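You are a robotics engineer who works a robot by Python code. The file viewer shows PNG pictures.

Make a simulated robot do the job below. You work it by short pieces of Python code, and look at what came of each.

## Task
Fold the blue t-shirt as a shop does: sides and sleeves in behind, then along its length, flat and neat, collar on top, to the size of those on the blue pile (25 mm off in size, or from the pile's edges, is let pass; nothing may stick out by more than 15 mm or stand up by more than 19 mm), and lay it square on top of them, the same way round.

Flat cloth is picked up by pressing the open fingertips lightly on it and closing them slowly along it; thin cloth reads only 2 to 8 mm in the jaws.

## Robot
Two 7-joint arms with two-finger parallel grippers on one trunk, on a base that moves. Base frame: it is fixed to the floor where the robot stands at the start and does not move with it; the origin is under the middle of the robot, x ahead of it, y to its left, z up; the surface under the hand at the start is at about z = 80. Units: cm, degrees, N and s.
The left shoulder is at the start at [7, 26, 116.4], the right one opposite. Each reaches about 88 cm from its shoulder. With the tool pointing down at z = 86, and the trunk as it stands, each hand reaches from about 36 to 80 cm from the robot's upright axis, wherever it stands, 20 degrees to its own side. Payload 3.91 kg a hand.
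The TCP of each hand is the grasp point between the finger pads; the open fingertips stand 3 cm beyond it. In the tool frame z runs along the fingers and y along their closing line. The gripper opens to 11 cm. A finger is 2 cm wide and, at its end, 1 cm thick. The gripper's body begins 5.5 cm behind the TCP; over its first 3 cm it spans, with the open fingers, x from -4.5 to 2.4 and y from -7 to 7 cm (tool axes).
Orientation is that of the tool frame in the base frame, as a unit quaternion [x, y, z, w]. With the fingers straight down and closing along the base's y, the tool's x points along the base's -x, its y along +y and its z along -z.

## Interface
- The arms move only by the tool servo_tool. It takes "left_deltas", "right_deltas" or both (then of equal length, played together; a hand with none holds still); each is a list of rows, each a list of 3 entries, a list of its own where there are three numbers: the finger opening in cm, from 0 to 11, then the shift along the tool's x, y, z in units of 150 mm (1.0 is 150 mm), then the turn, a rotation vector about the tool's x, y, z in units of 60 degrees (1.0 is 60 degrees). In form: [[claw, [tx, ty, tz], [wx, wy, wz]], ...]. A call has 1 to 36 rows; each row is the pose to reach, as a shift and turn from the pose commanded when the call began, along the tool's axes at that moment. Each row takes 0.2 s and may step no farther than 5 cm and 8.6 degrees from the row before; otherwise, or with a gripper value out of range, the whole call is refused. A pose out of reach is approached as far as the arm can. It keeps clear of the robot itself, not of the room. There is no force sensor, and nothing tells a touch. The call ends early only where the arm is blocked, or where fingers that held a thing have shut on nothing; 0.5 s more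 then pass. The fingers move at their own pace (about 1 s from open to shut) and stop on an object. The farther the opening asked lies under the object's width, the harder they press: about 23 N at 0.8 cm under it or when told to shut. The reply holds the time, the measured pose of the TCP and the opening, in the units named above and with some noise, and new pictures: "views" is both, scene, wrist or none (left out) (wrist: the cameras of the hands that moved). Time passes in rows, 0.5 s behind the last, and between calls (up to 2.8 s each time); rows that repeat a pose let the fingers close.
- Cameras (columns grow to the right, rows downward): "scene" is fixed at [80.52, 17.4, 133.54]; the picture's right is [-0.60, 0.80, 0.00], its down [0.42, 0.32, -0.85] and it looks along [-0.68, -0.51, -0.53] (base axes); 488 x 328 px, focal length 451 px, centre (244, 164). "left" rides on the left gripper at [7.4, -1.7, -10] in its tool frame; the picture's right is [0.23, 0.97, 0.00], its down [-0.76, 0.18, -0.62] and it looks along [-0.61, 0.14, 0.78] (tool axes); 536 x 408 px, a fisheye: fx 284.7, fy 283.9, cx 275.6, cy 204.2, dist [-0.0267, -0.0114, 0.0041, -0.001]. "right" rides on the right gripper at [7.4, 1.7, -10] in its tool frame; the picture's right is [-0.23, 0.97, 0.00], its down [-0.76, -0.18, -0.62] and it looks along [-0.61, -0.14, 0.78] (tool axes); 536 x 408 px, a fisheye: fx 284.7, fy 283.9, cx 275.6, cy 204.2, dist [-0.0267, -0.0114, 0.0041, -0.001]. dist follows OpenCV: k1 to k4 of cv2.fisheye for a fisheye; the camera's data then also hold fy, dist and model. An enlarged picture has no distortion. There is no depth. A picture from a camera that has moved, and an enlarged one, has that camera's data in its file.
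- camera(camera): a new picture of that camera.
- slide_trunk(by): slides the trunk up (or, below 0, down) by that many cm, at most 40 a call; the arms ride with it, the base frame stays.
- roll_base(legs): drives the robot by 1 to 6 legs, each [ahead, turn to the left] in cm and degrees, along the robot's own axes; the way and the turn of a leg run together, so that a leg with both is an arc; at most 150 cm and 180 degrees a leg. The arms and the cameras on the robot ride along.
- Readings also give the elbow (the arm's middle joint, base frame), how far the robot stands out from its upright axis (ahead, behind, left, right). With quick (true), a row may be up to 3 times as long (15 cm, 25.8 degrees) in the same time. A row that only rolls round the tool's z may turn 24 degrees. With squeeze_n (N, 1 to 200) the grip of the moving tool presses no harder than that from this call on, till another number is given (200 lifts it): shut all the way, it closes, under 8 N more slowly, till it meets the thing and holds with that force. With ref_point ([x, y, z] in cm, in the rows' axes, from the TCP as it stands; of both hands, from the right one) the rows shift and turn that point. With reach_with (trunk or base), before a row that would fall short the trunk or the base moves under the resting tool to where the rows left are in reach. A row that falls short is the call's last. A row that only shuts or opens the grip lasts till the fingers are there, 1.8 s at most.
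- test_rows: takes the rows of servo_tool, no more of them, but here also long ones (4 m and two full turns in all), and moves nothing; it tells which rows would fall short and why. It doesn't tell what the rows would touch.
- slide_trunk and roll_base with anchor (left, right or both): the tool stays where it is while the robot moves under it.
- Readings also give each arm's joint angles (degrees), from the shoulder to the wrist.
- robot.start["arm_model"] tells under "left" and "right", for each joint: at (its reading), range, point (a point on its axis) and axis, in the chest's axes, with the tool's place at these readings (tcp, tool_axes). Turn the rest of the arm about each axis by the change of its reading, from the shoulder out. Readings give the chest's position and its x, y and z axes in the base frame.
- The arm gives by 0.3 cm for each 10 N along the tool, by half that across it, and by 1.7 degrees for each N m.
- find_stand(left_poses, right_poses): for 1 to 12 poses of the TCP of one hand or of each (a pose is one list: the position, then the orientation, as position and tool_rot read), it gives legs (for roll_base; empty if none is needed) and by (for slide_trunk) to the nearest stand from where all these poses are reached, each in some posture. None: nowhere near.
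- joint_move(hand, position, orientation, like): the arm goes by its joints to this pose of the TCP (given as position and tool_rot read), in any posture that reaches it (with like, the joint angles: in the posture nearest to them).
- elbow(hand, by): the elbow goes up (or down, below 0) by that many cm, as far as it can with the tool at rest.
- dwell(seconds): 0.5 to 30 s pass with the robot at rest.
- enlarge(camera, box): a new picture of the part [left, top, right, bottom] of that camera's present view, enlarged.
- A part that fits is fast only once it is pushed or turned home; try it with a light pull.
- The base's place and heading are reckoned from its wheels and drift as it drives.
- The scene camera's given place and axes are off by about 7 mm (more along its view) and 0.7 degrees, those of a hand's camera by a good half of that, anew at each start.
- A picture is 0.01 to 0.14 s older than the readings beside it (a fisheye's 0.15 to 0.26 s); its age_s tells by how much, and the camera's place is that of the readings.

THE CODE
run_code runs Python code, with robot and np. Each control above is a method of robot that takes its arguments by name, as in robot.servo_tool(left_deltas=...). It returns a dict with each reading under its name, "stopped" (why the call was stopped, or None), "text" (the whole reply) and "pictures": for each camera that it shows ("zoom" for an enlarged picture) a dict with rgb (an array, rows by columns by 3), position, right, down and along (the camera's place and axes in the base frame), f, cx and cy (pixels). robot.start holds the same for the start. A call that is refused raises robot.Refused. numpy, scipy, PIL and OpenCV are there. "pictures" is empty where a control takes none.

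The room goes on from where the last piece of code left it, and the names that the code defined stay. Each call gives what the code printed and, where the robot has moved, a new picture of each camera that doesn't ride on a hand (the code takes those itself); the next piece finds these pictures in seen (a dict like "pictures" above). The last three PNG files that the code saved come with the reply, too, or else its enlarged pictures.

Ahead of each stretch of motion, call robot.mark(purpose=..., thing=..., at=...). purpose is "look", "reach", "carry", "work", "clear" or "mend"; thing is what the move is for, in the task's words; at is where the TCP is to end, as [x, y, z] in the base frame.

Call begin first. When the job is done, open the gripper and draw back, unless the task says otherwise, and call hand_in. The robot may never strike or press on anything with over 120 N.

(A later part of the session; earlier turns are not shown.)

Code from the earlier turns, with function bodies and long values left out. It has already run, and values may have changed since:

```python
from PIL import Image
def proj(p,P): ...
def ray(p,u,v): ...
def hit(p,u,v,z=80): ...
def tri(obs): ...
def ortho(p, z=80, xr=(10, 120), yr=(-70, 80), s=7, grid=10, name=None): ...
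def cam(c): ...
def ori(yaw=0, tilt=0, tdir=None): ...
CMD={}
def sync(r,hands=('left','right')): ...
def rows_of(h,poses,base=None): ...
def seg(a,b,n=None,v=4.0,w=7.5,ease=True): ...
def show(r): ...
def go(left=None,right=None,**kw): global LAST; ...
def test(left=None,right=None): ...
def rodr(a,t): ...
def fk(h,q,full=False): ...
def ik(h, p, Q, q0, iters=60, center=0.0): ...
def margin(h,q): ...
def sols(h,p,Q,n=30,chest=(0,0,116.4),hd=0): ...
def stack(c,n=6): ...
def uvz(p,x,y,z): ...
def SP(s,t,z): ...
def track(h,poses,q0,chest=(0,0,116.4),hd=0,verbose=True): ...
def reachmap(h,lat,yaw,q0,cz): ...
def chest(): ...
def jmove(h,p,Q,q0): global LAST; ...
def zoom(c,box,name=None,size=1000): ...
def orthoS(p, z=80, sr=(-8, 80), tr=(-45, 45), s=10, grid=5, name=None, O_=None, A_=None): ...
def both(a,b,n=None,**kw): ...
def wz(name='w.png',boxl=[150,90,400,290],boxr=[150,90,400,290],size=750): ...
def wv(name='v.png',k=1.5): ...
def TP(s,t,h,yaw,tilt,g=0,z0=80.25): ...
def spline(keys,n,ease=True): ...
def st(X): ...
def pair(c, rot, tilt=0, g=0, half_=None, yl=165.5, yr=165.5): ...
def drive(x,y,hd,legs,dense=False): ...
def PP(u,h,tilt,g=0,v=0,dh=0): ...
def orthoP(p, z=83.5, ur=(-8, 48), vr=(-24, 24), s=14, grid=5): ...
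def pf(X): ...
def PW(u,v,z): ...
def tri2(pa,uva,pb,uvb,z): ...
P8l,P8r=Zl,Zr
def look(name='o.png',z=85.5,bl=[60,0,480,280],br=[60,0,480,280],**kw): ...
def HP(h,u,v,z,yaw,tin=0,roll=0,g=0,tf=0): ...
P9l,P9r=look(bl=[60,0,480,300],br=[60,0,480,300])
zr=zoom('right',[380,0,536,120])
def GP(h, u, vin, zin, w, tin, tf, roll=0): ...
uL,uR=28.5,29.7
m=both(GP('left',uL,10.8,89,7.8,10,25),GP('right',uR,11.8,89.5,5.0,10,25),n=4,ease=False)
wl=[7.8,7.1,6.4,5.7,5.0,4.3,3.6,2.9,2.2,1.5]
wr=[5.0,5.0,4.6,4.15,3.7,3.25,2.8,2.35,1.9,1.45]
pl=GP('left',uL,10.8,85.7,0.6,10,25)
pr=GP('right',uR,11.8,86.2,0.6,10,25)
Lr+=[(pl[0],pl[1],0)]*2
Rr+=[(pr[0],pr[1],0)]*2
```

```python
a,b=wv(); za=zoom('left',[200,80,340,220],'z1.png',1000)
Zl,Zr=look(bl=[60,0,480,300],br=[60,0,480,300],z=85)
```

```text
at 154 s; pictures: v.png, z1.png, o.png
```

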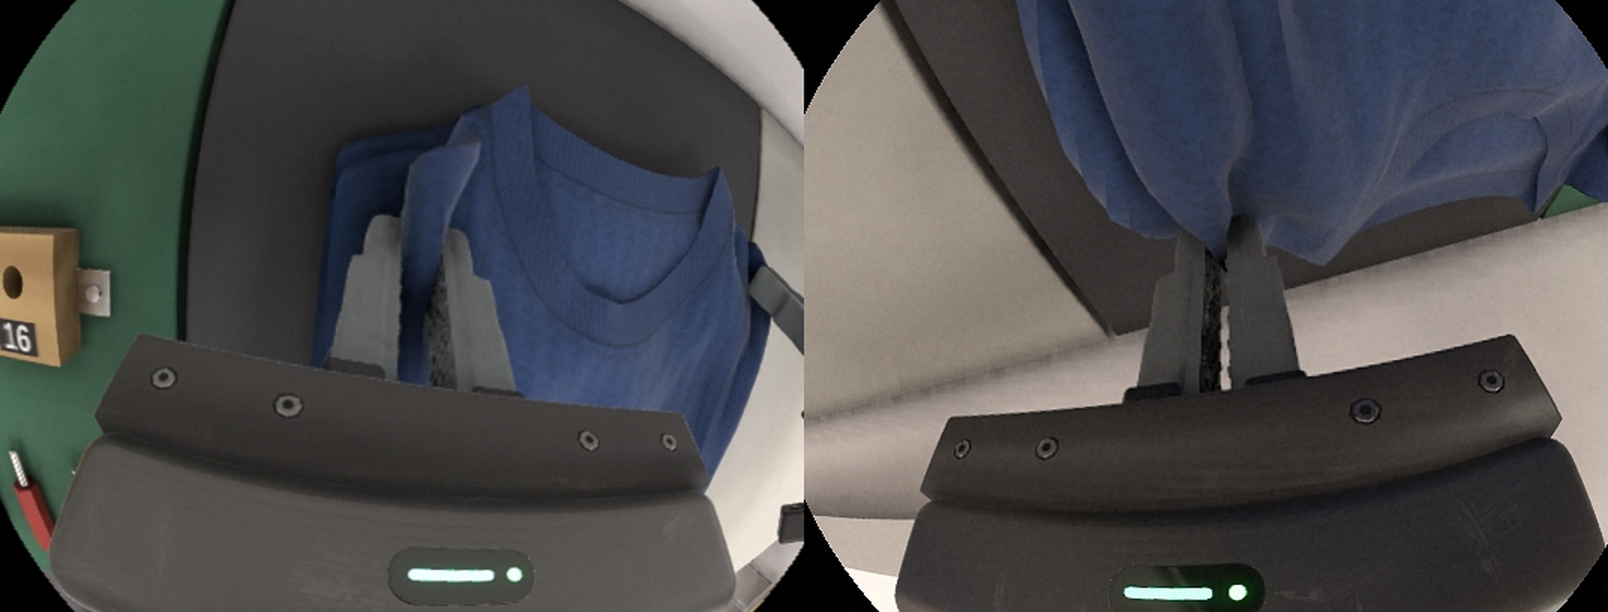

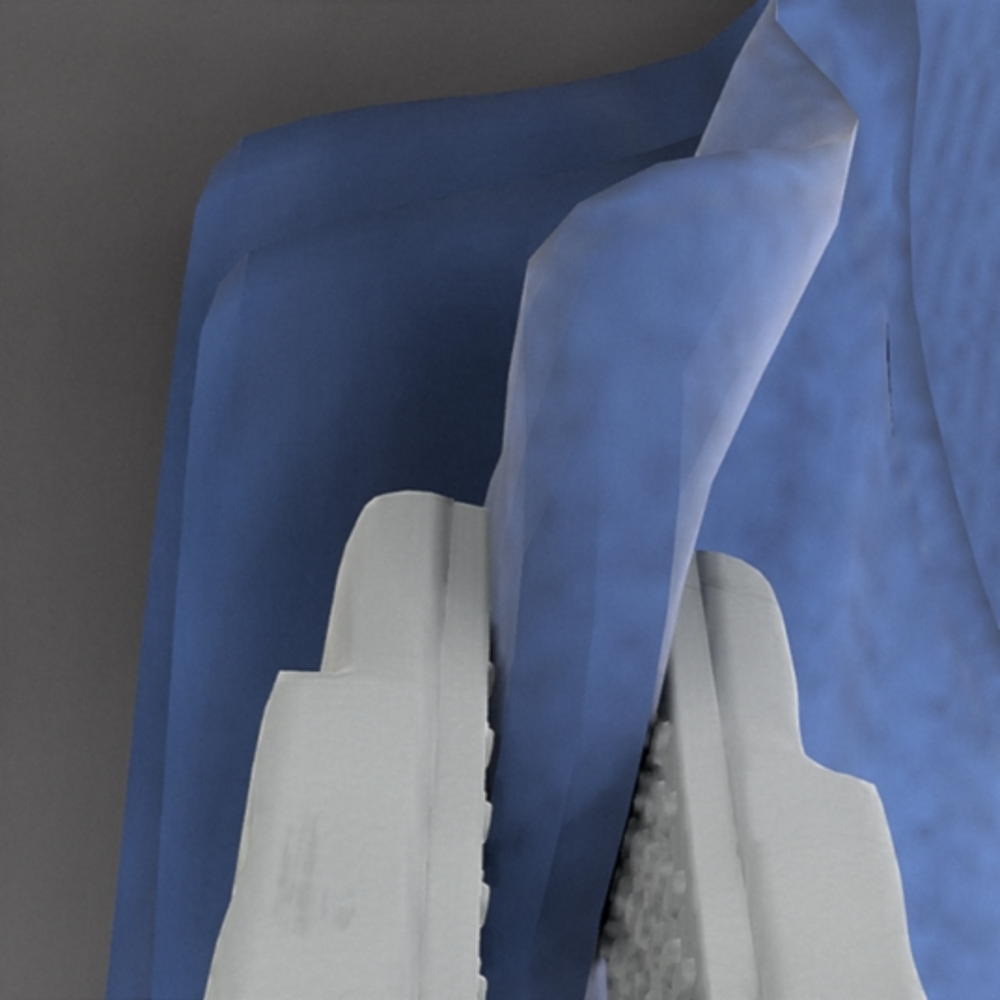

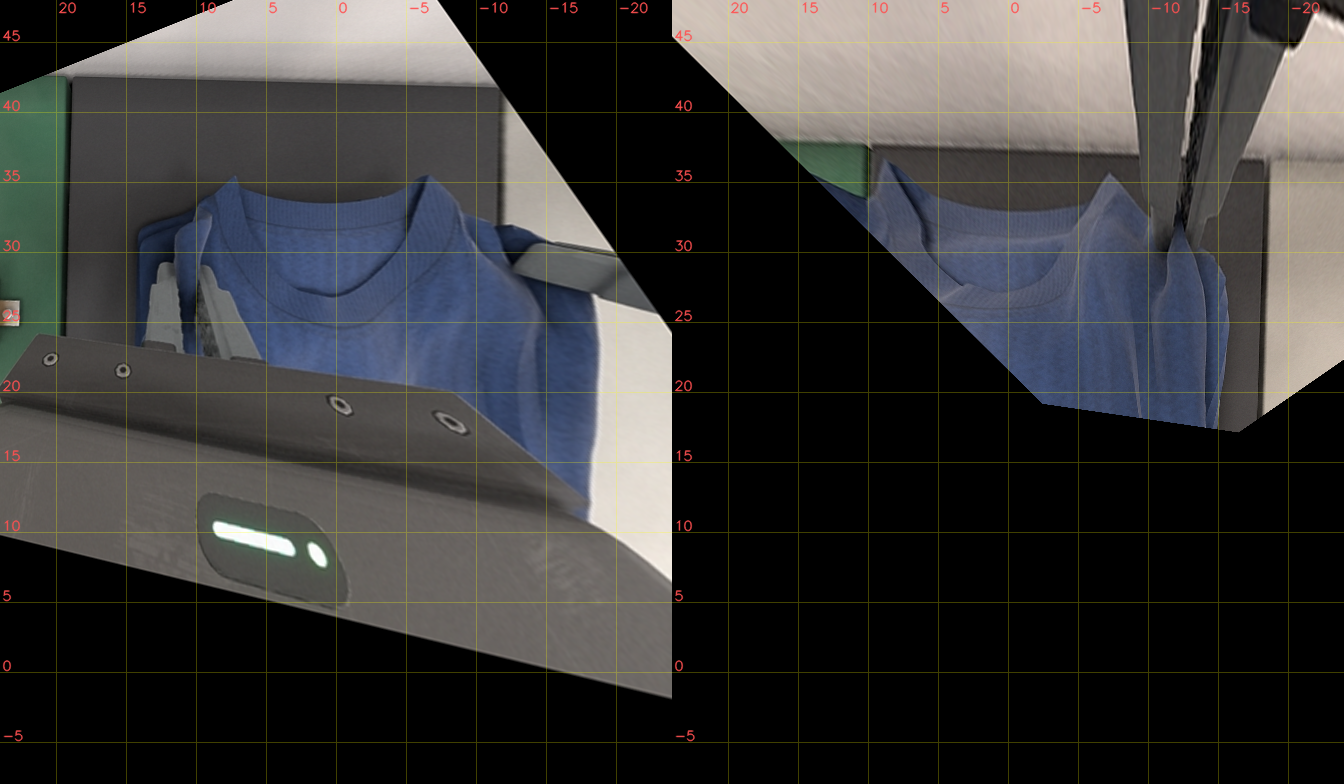

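```python
robot.mark(purpose='mend',thing='blue t-shirt, roll the collar half back',at=[float(x) for x in HP('left',27.5,11.5,91,180,30,10,0,22)[0]])
m=both(HP('left',uL-1,11.6,91,180,32,8,0,22),HP('right',uR-1,-12.3,91.5,0,32,-8,0,22),n=6)
r=go(**m); a,b=wv(); za,zb=wz(boxl=[100,0,430,280],boxr=[100,0,430,280])
```

```text
t 156.0 stopped None
  left [85.22, 58.82, 93.37] [0.925, -0.193, 0.179, 0.274] g 1.12 J [91.2, 20.0, -115.9, 80.2, -27.4, -1.7, -34.2] el [71.1, 94.0, 124.0]
  right [82.05, 31.82, 93.94] [-0.041, 0.944, 0.241, 0.223] g 0.48 J [78.4, 25.0, -81.2, 47.7, -58.5, 17.0, 91.3] el [47.7, 22.2, 117.9]
  base [18.95, 72.01, -17.3] chest [18.95, 71.9, 124.58]
at 157 s; pictures: scene, v.png, w.png
```

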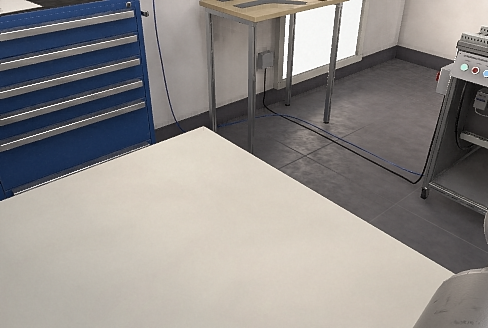

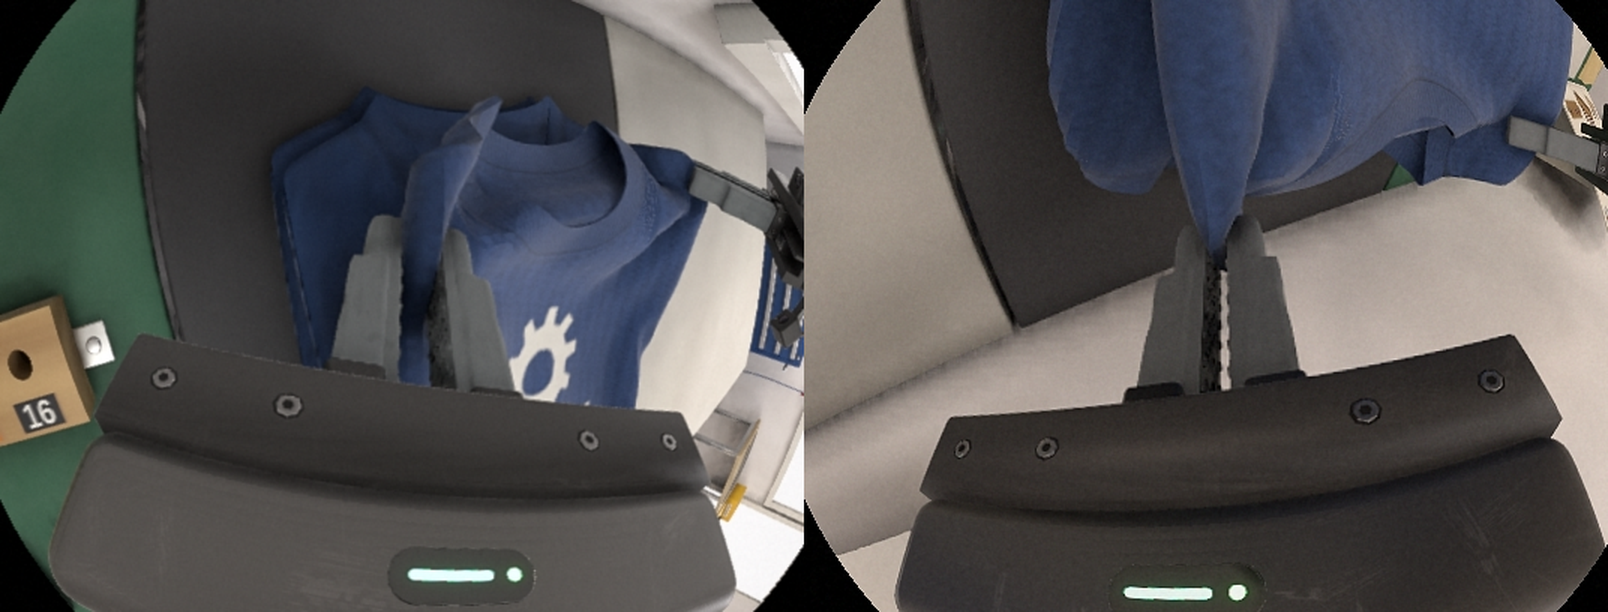

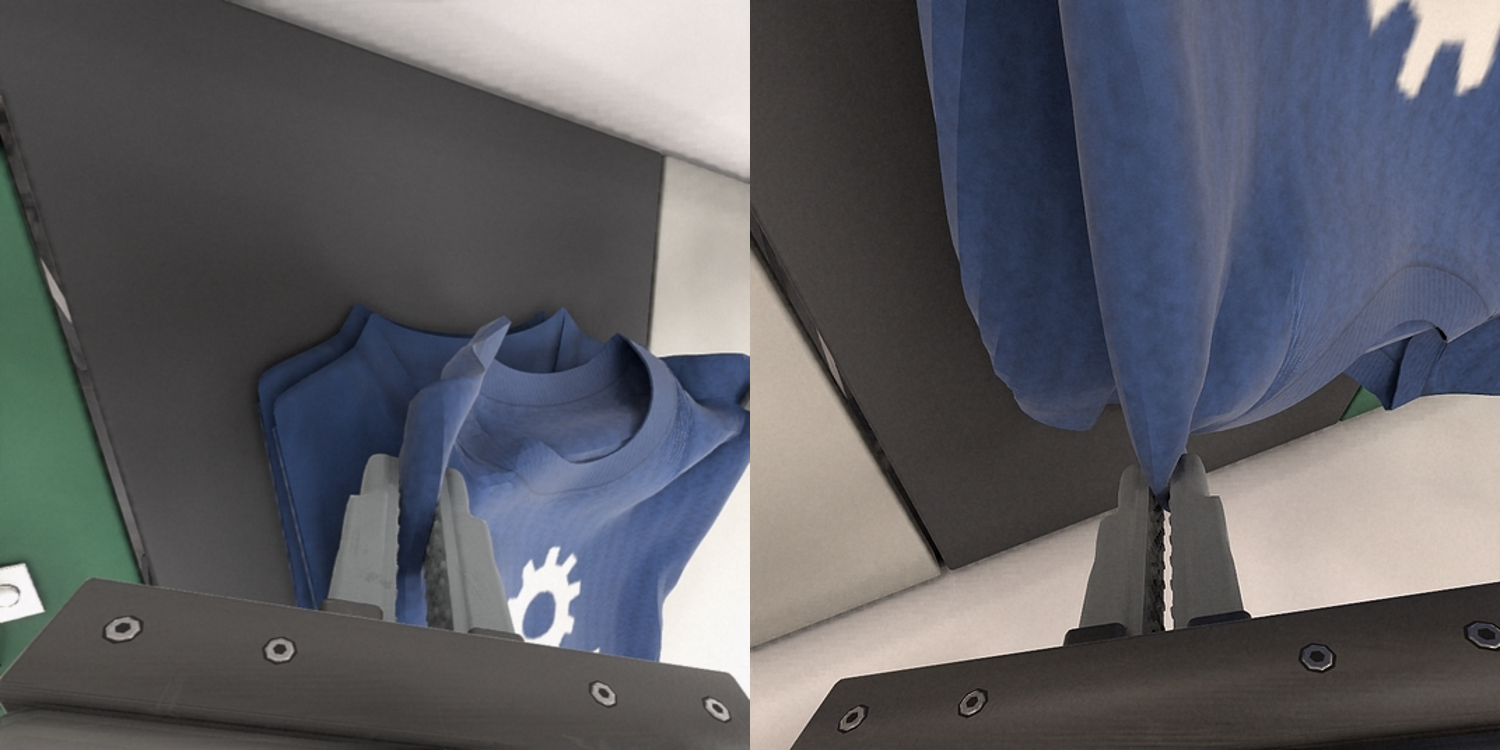

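```python
robot.mark(purpose='mend',thing='blue t-shirt, free the hem corner',at=[float(x) for x in HP('left',28.5,12.5,85.2,180,28,0,0,25)[0]])
m=both(HP('left',uL,12.3,85.3,180,28,0,0,25),HP('right',uR-.5,-12.3,89.5,0,30,-5,0,24),n=6)
for w,v,z,vr in ((2.2,12.8,85.4,-12.3),(3.4,13.4,85.7,-12.5),(4.6,14.0,86.4,-13),(5.8,14.4,87.8,-13.6),(6.5,14.4,90,-14.2),(7,14,92,-14.5)):
    m['left'].append(HP('left',uL,v,z,180,26,0,w,25)); m['right'].append(HP('right',uR-.5,vr,89.5,0,30,-5,0,24))
r=go(**m); za,zb=wz(boxl=[100,0,430,280],boxr=[100,0,430,280])
Zl,Zr=look(bl=[60,0,480,300],br=[200,0,536,260],z=85.5)
```

```text
t 159.7 stopped None
  left [86.37, 60.83, 94.46] [0.944, -0.125, 0.192, 0.237] g 6.95 J [94.1, 20.5, -116.4, 82.7, -32.6, -6.4, -25.3] el [71.1, 94.3, 125.5]
  right [82.11, 29.74, 91.8] [-0.019, 0.946, 0.225, 0.231] g 0.49 J [76.8, 25.5, -81.0, 45.7, -56.5, 15.5, 90.7] el [47.2, 22.0, 116.6]
  base [18.95, 72.01, -17.3] chest [18.94, 71.9, 124.28]
at 160 s; pictures: scene, w.png, o.png
```

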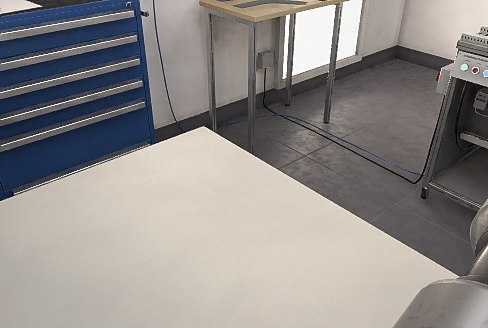

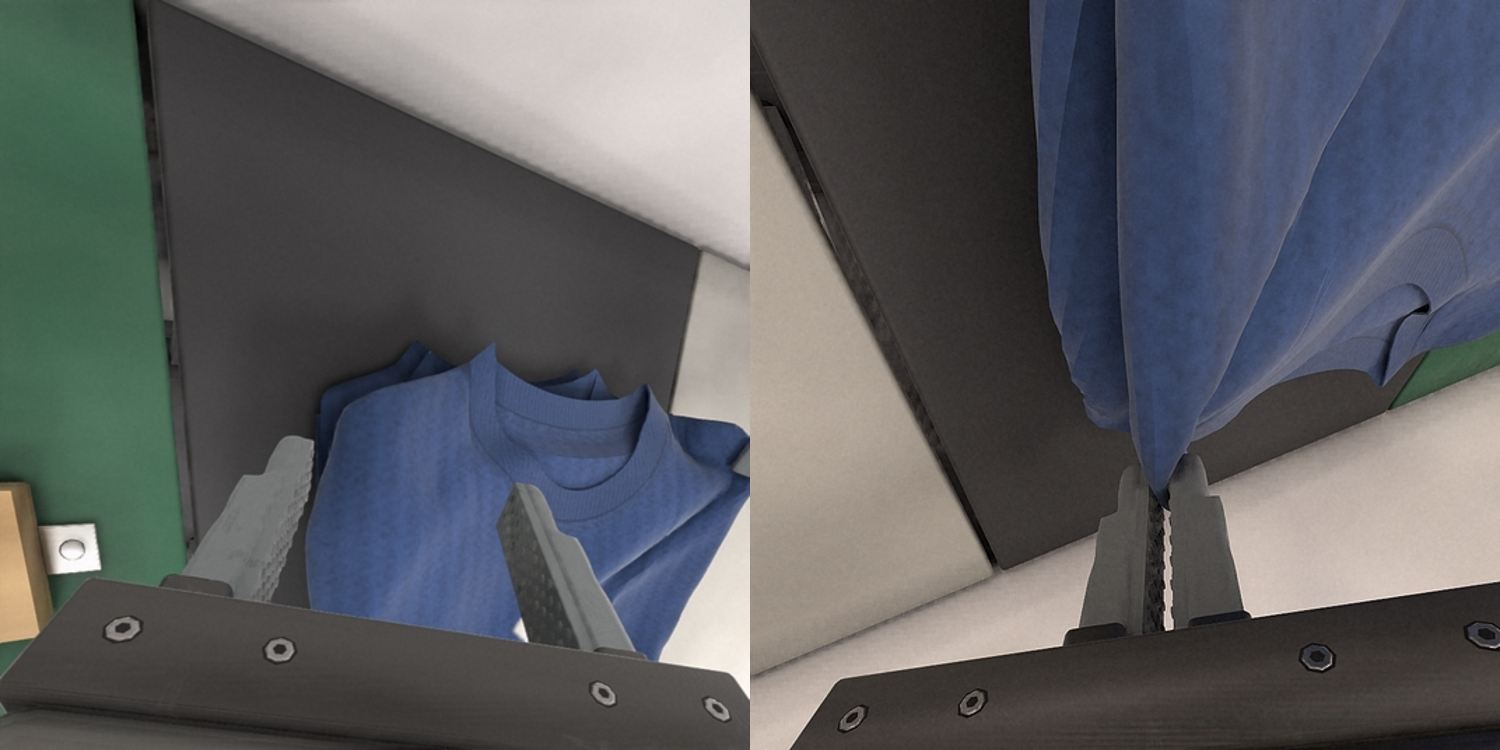

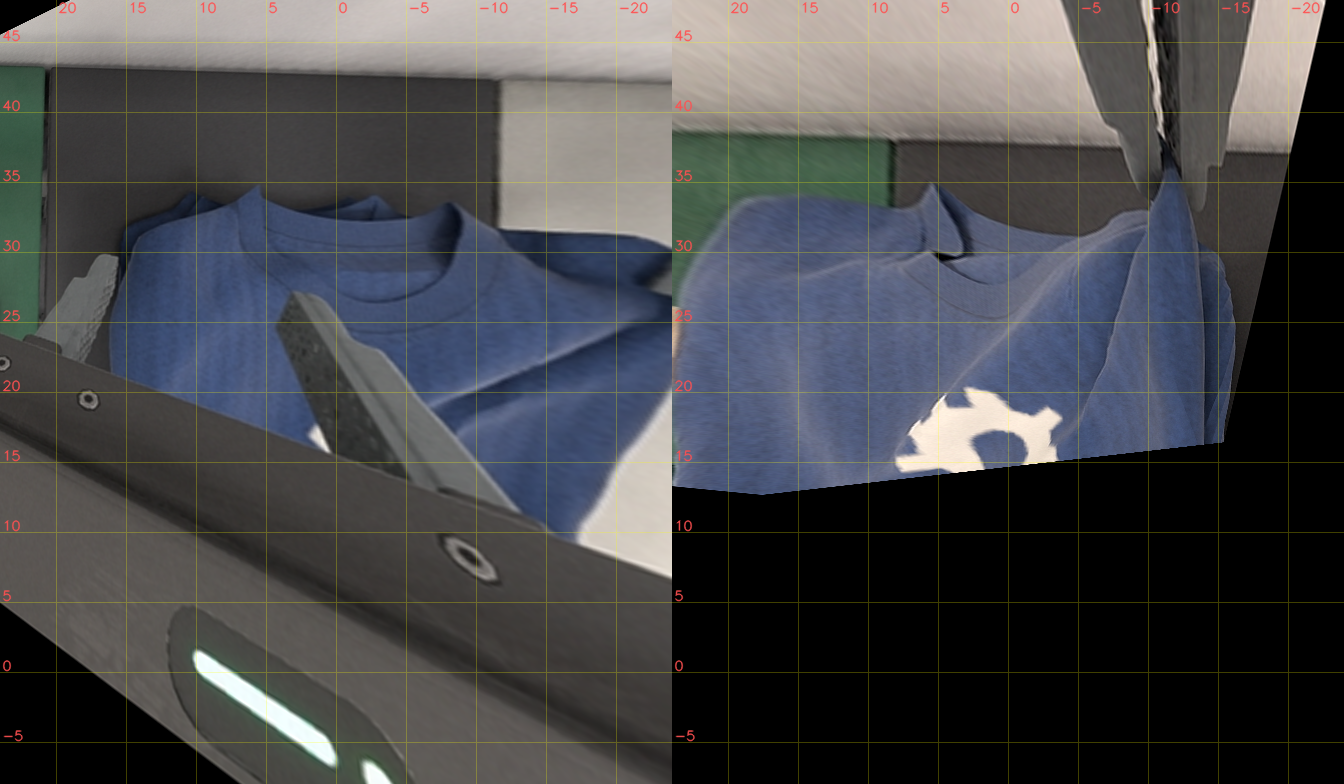

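```python
print(pf(Zl['position']),pf(Zr['position']))
uL=29.8
robot.mark(purpose='mend',thing='blue t-shirt, left shoulder fold',at=[float(x) for x in GP('left',uL,9.2,86.7,1,3,22)[0]])
L=seg(CMD['left'],GP('left',uL,9.2,89.3,7.4,3,22),n=4,ease=False)+[GP('left',uL,9.2,z,7.4,3,22) for z in (87.8,87.0,86.7)]
r=go(left=L); za,zb=wz(boxl=[120,20,430,260],boxr=[380,60,536,200])
```

```text
[ 30.5  21.4 105. ] [ 17.5 -20.2  97.3]
t 162.2 stopped None
  left [87.22, 58.32, 89.28] [0.978, -0.086, 0.186, 0.044] g 7.25 J [91.4, -0.7, -122.1, 58.8, -52.3, -2.5, -18.4] el [68.5, 80.8, 123.5]
  right [82.07, 29.65, 91.84] [-0.019, 0.946, 0.225, 0.231] g 0.49 J [76.8, 25.6, -80.9, 45.8, -56.5, 15.4, 90.7] el [47.2, 21.9, 116.7]
  base [18.95, 72.01, -17.3] chest [18.9, 71.81, 124.29]
at 162 s; pictures: scene, w.png
```

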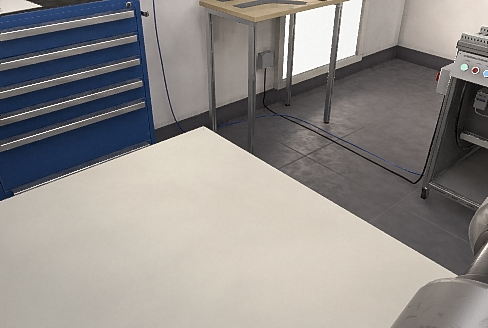

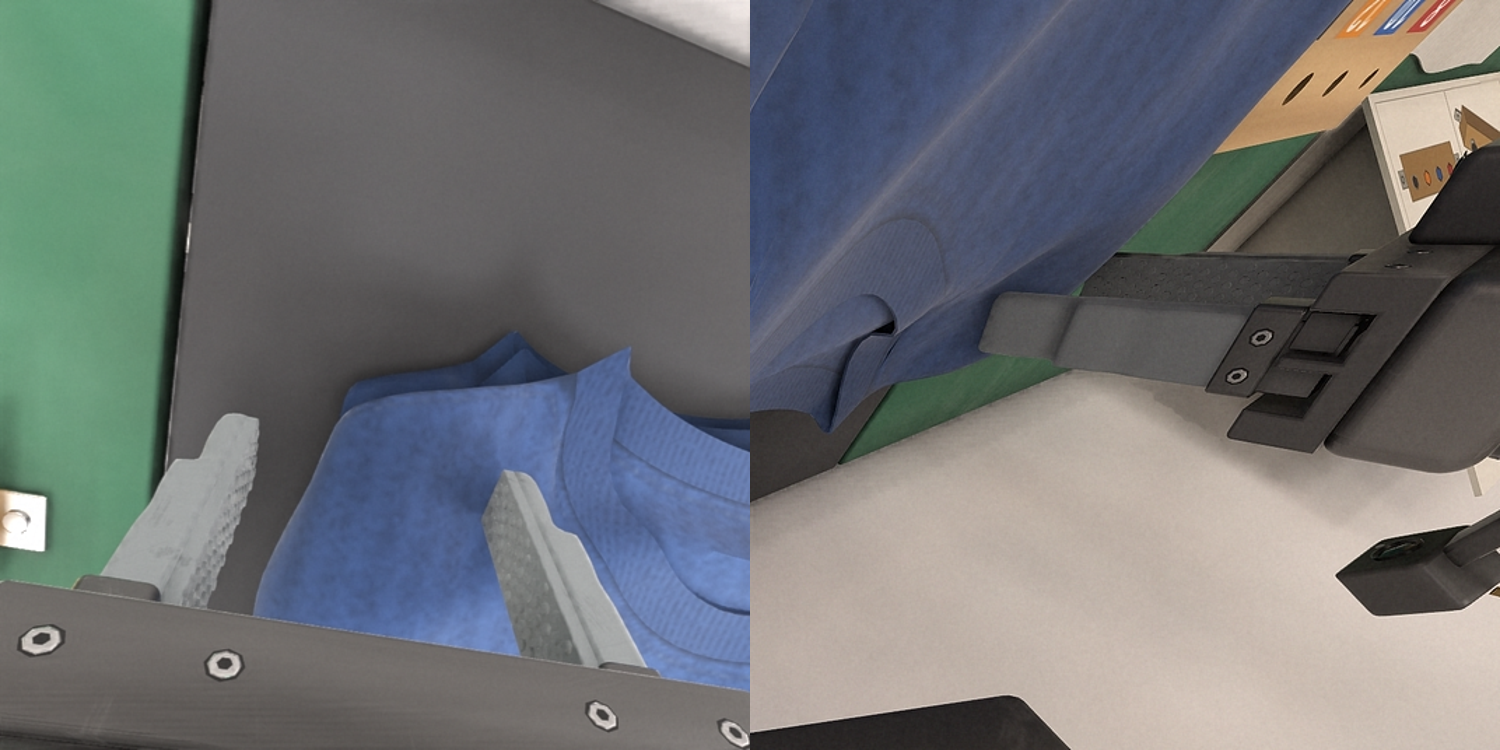

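```python
L=[GP('left',uL,9.2,86.3,w,3,22) for w in (7.2,6.4,5.7,5.0,4.3,3.6,2.9,2.2,1.5)]
pl=GP('left',uL,9.2,86.3,0.6,3,22); L+=[(pl[0],pl[1],0)]*2
r=go(left=L); za,zb=wz(boxl=[150,50,400,240],boxr=[380,60,536,200])
```

```text
t 164.5 stopped None
  left [86.7, 55.01, 89.1] [0.978, -0.085, 0.186, 0.041] g 1.03 J [89.8, -6.8, -122.4, 50.4, -53.5, 0.3, -19.3] el [66.81, 77.2, 122.5]
  right [82.08, 29.69, 91.85] [-0.019, 0.946, 0.225, 0.231] g 0.49 J [76.8, 25.6, -80.9, 45.8, -56.5, 15.4, 90.7] el [47.2, 21.9, 116.7]
  base [18.95, 72.01, -17.3] chest [18.9, 71.86, 124.29]
at 165 s; pictures: scene, w.png
```

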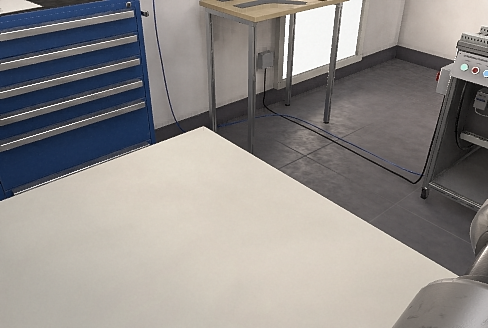

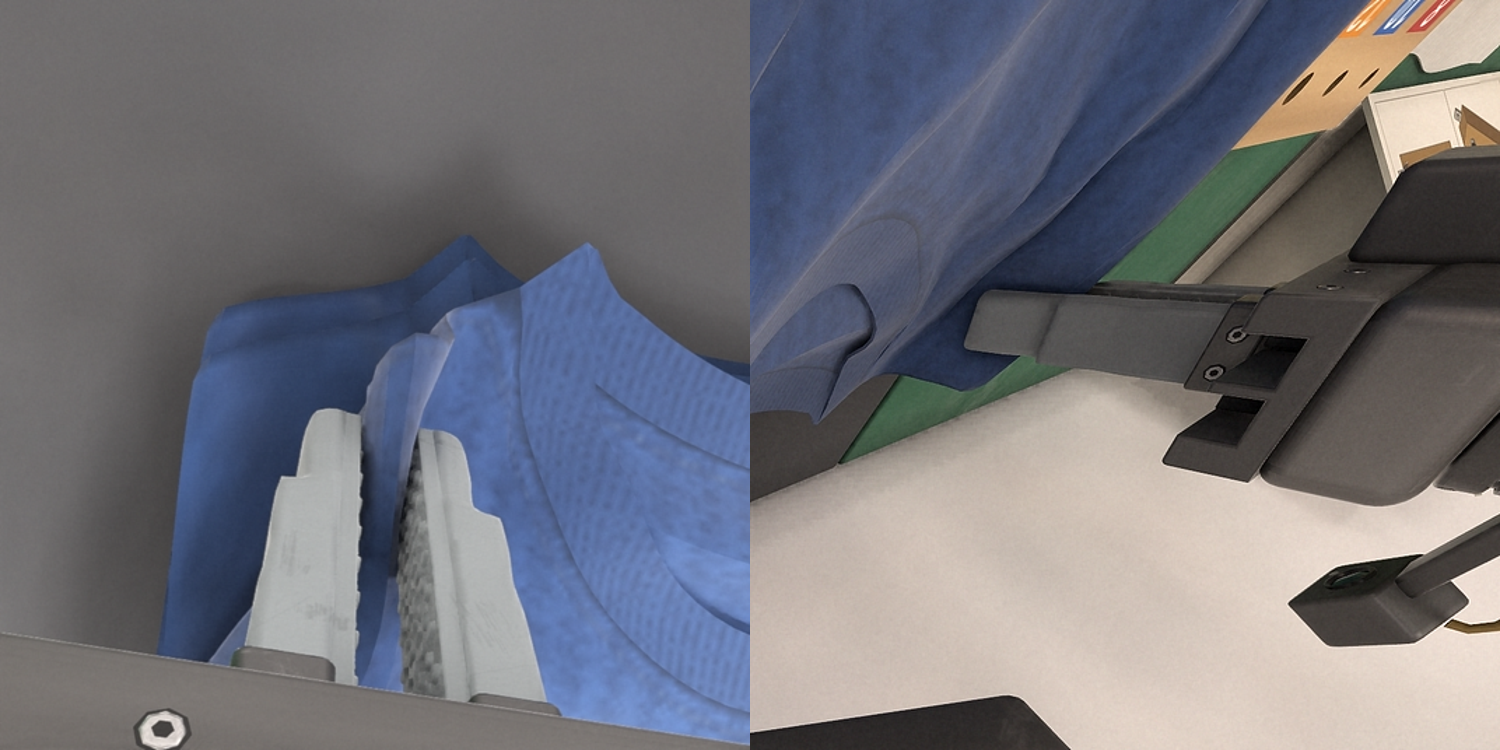

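```python
robot.mark(purpose='mend',thing='blue t-shirt, roll the collar half back',at=[float(x) for x in HP('left',26,11.5,96,180,55,25,0,15)[0]])
m=both(HP('left',26.5,11.3,96,180,58,20,0,15),HP('right',26,-12.3,96,0,58,-20,0,15),n=12)
r=robot.test_rows(left_deltas=rows_of('left',m['left']),right_deltas=rows_of('right',m['right'])); print(r['text'])
if 'every row' in r['text']:
    r=go(**m); a,b=wv(); za,zb=wz(boxl=[60,40,380,330],boxr=[130,0,460,300])
```

```text
every row is in reach
t 167.5 stopped None
  left [84.85, 59.62, 97.54] [0.823, -0.28, 0.16, 0.467] g 0.97 J [86.4, 29.2, -112.0, 78.1, -8.6, 20.7, -48.5] el [70.6, 100.1, 120.8]
  right [79.79, 31.26, 97.53] [-0.145, 0.857, 0.437, 0.23] g 0.48 J [83.1, 19.7, -104.5, 26.4, -51.3, 68.9, 81.6] el [49.8, 24.9, 118.9]
  base [18.95, 72.01, -17.3] chest [18.94, 71.89, 124.05]
at 168 s; pictures: scene, v.png, w.png
```

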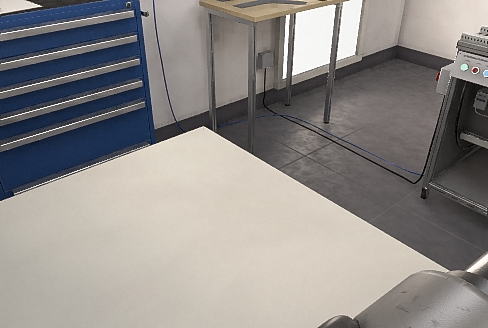

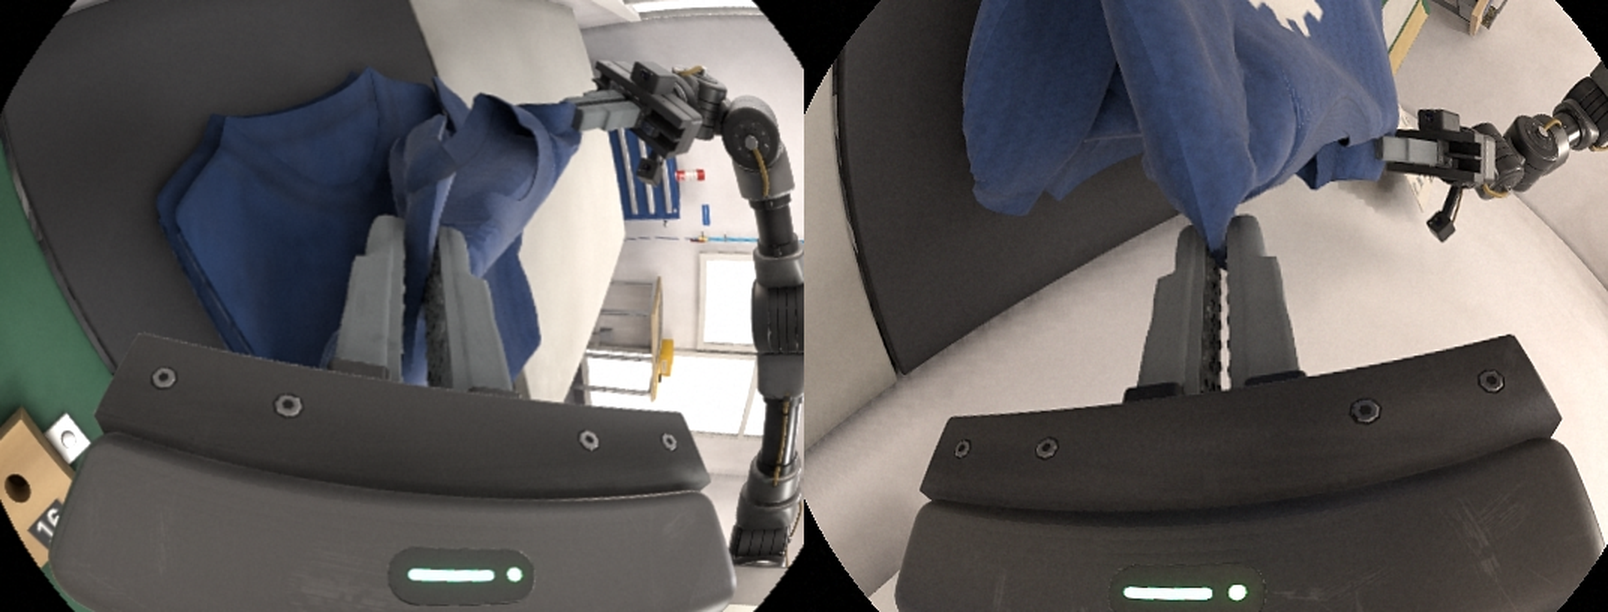

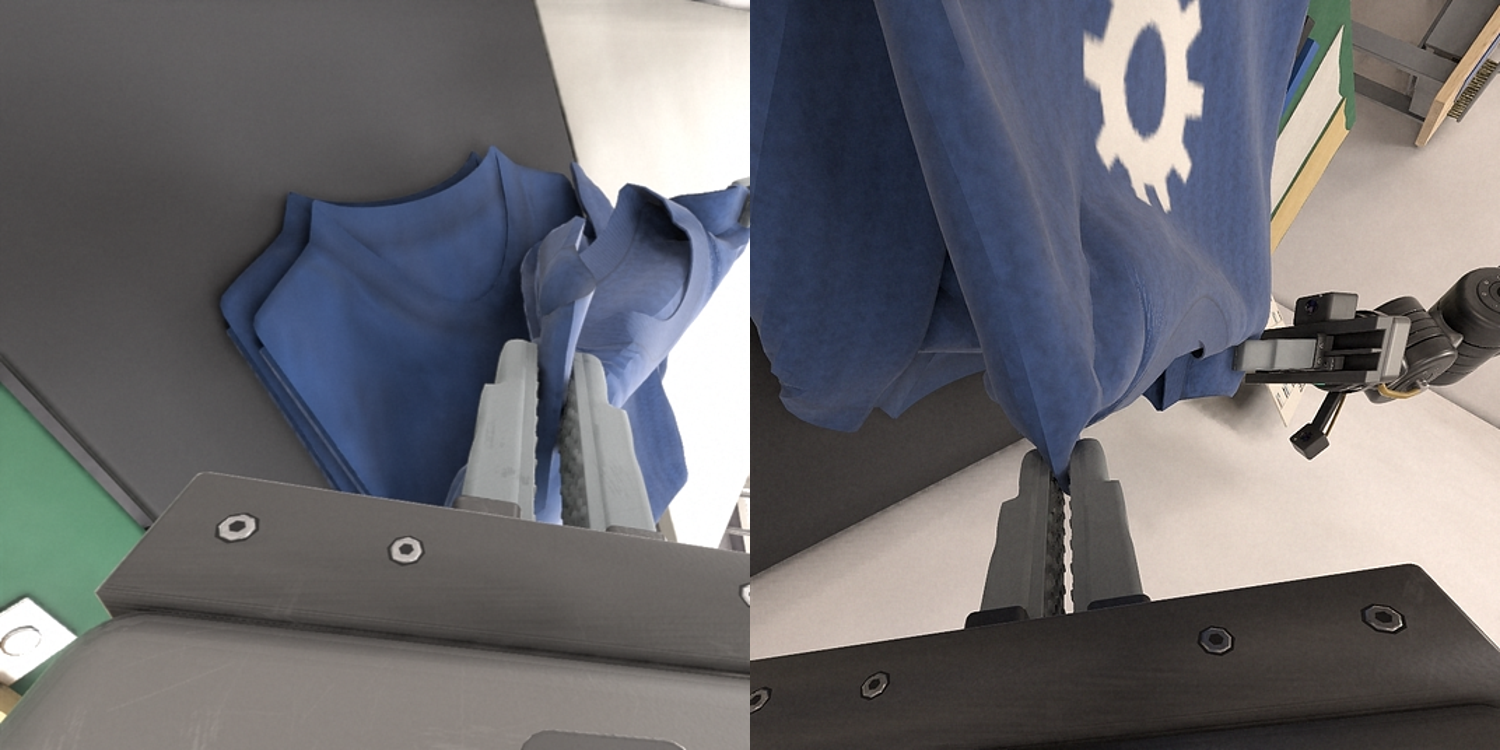

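```python
robot.mark(purpose='mend',thing='blue t-shirt, free the hem corner',at=[float(x) for x in HP('left',30,14.8,85,180,45,0,0,15)[0]])
m=both(HP('left',29.8,14.6,85.1,180,45,0,0,15),HP('right',29.3,-10.3,89,0,40,-5,0,20),n=10)
for w,v,z in ((2.2,15.2,85.2),(3.4,16,85.5),(4.4,17.2,86.1),(5,19,87.5),(5,20,89.5),(5,20,91)):
    m['left'].append(HP('left',29.8-(z-85.1)*1.0,v,z,180,45,0,w,15-(z-85.1)*2)); m['right'].append(m['right'][-1])
r=robot.test_rows(left_deltas=rows_of('left',m['left']),right_deltas=rows_of('right',m['right'])); print(r['text'])
if 'every row' in r['text']:
    r=go(**m); a,b=wv(); za=zoom('left',[150,40,450,300],'z1.png',1000)
    Zl,Zr=look(bl=[60,0,480,300],br=[200,0,536,260],z=85.5); print(pf(Zl['position']))
```

```text
every row is in reach
t 172.0 stopped None
  left [83.91, 68.14, 93.12] [0.919, -0.086, -0.003, 0.384] g 5.02 J [87.3, 34.3, -112.1, 79.5, -25.6, 24.0, -27.9] el [70.0, 103.3, 121.6]
  right [83.01, 33.35, 91.13] [-0.026, 0.926, 0.315, 0.205] g 0.48 J [78.3, 14.1, -89.2, 22.8, -58.7, 37.5, 84.7] el [51.3, 28.4, 116.8]
  base [18.95, 72.01, -17.3] chest [18.93, 71.89, 124.33]
[30.7 30.5 99.4]
at 172 s; pictures: scene, v.png, z1.png, o.png
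```

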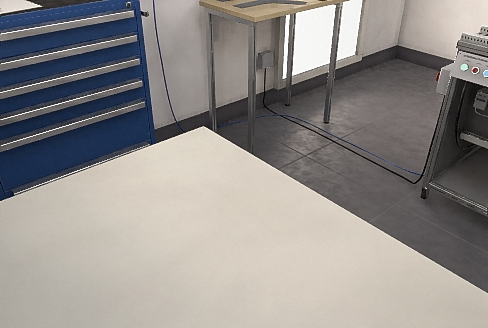

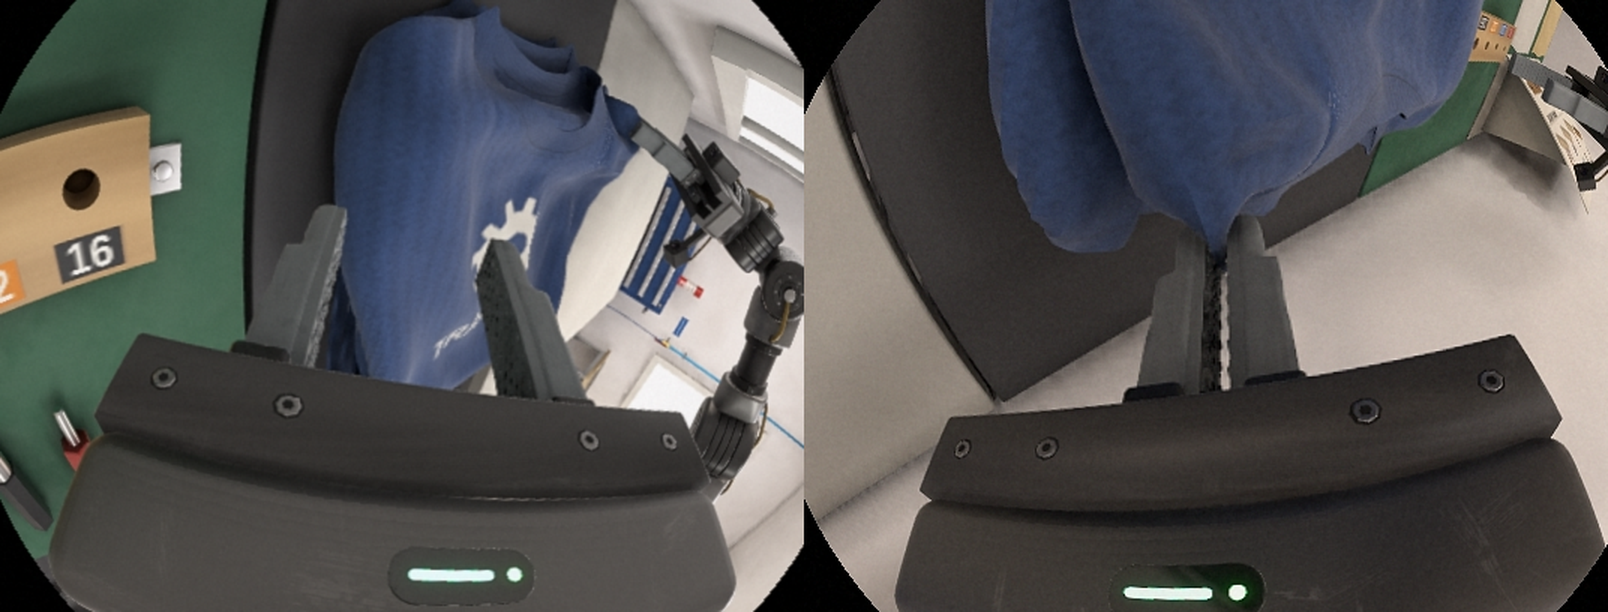

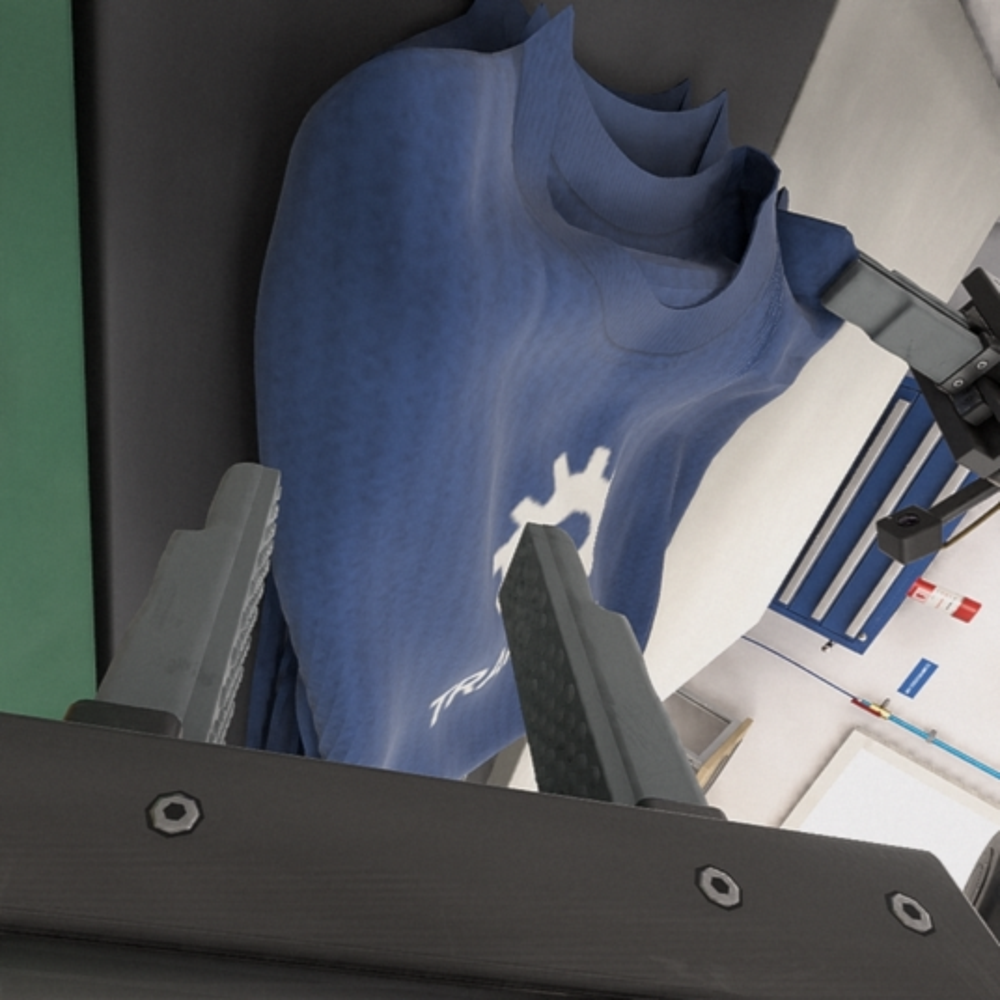

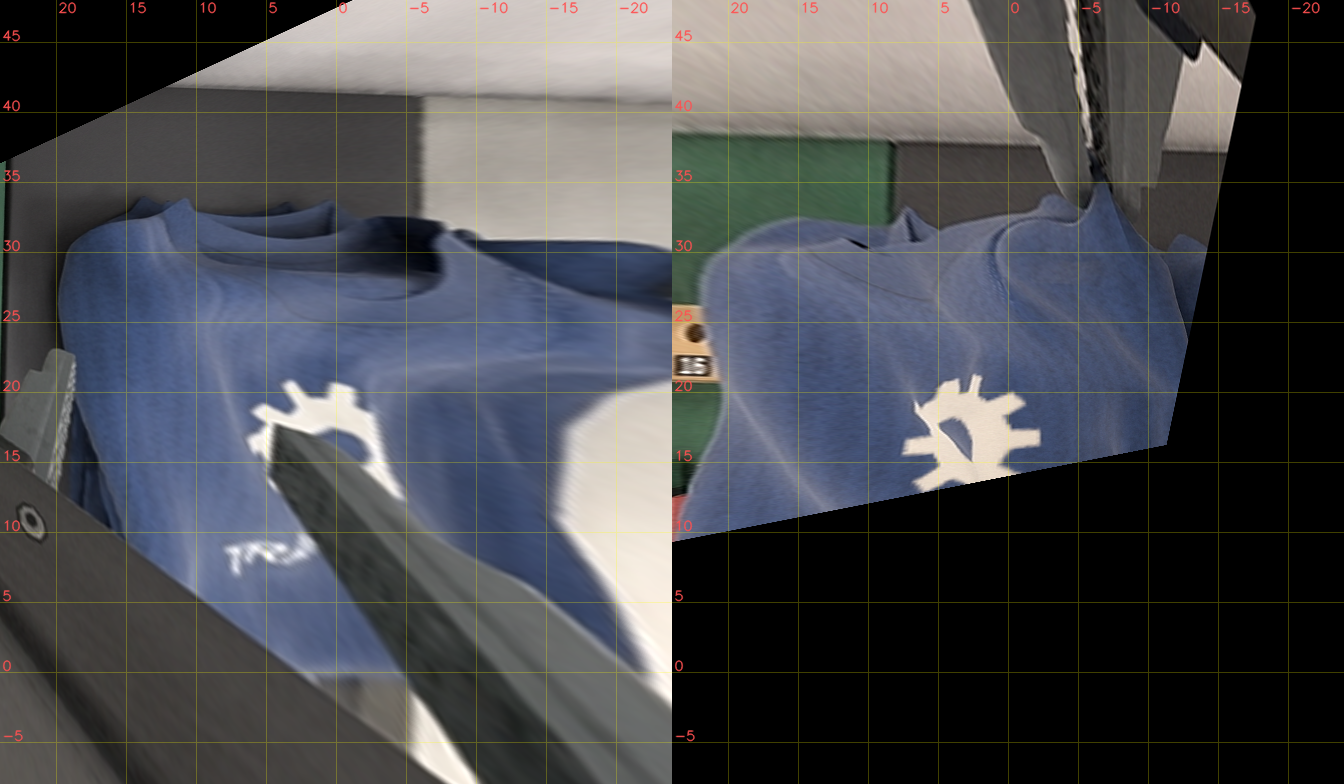

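```python
def OP(h,u,vout,zout,w,tin,tf=0,roll=0):
    # pose from the outer (lower) finger's pad corner at its tip
    sg=1 if h=='left' else -1; t=np.radians(tin)
    return HP(h,u,sg*(vout-w/2*np.cos(t)),zout+w/2*np.sin(t),180 if h=='left' else 0,tin,roll,w,tf)
robot.mark(purpose='mend',thing='blue t-shirt, gap between the halves at the left edge',at=[float(x) for x in OP('left',11,14,85.6,5,50)[0]])
L=seg(CMD['left'],OP('left',10,18,87.3,5,52)); r=test(left=L)
if 'every row' in r['text']:
    r=go(left=L); a,b=wv(); za=zoom('left',[130,0,400,240],'z1.png',1000); print(pf(za['position']))
    Image.fromarray(np.hstack([orthoP(za,z=z,ur=(-3,35),vr=(5,25),s=24) for z in (83,85,87)])).save('o.png')
```

```text
every row is in reach
t 173.5 stopped None
  left [69.77, 67.07, 91.12] [0.895, -0.072, -0.035, 0.439] g 5.02 J [80.0, 42.1, -111.1, 106.5, -16.6, 5.9, -23.8] el [68.0, 108.5, 118.0]
  right [83.03, 33.36, 91.16] [-0.026, 0.927, 0.314, 0.205] g 0.48 J [78.4, 14.0, -89.2, 22.7, -58.8, 37.5, 84.7] el [51.4, 28.4, 116.7]
  base [18.95, 72.01, -17.3] chest [18.91, 71.9, 124.26]
[17.3 27.9 95.9]
at 174 s; pictures: scene, v.png, z1.png, o.png
```

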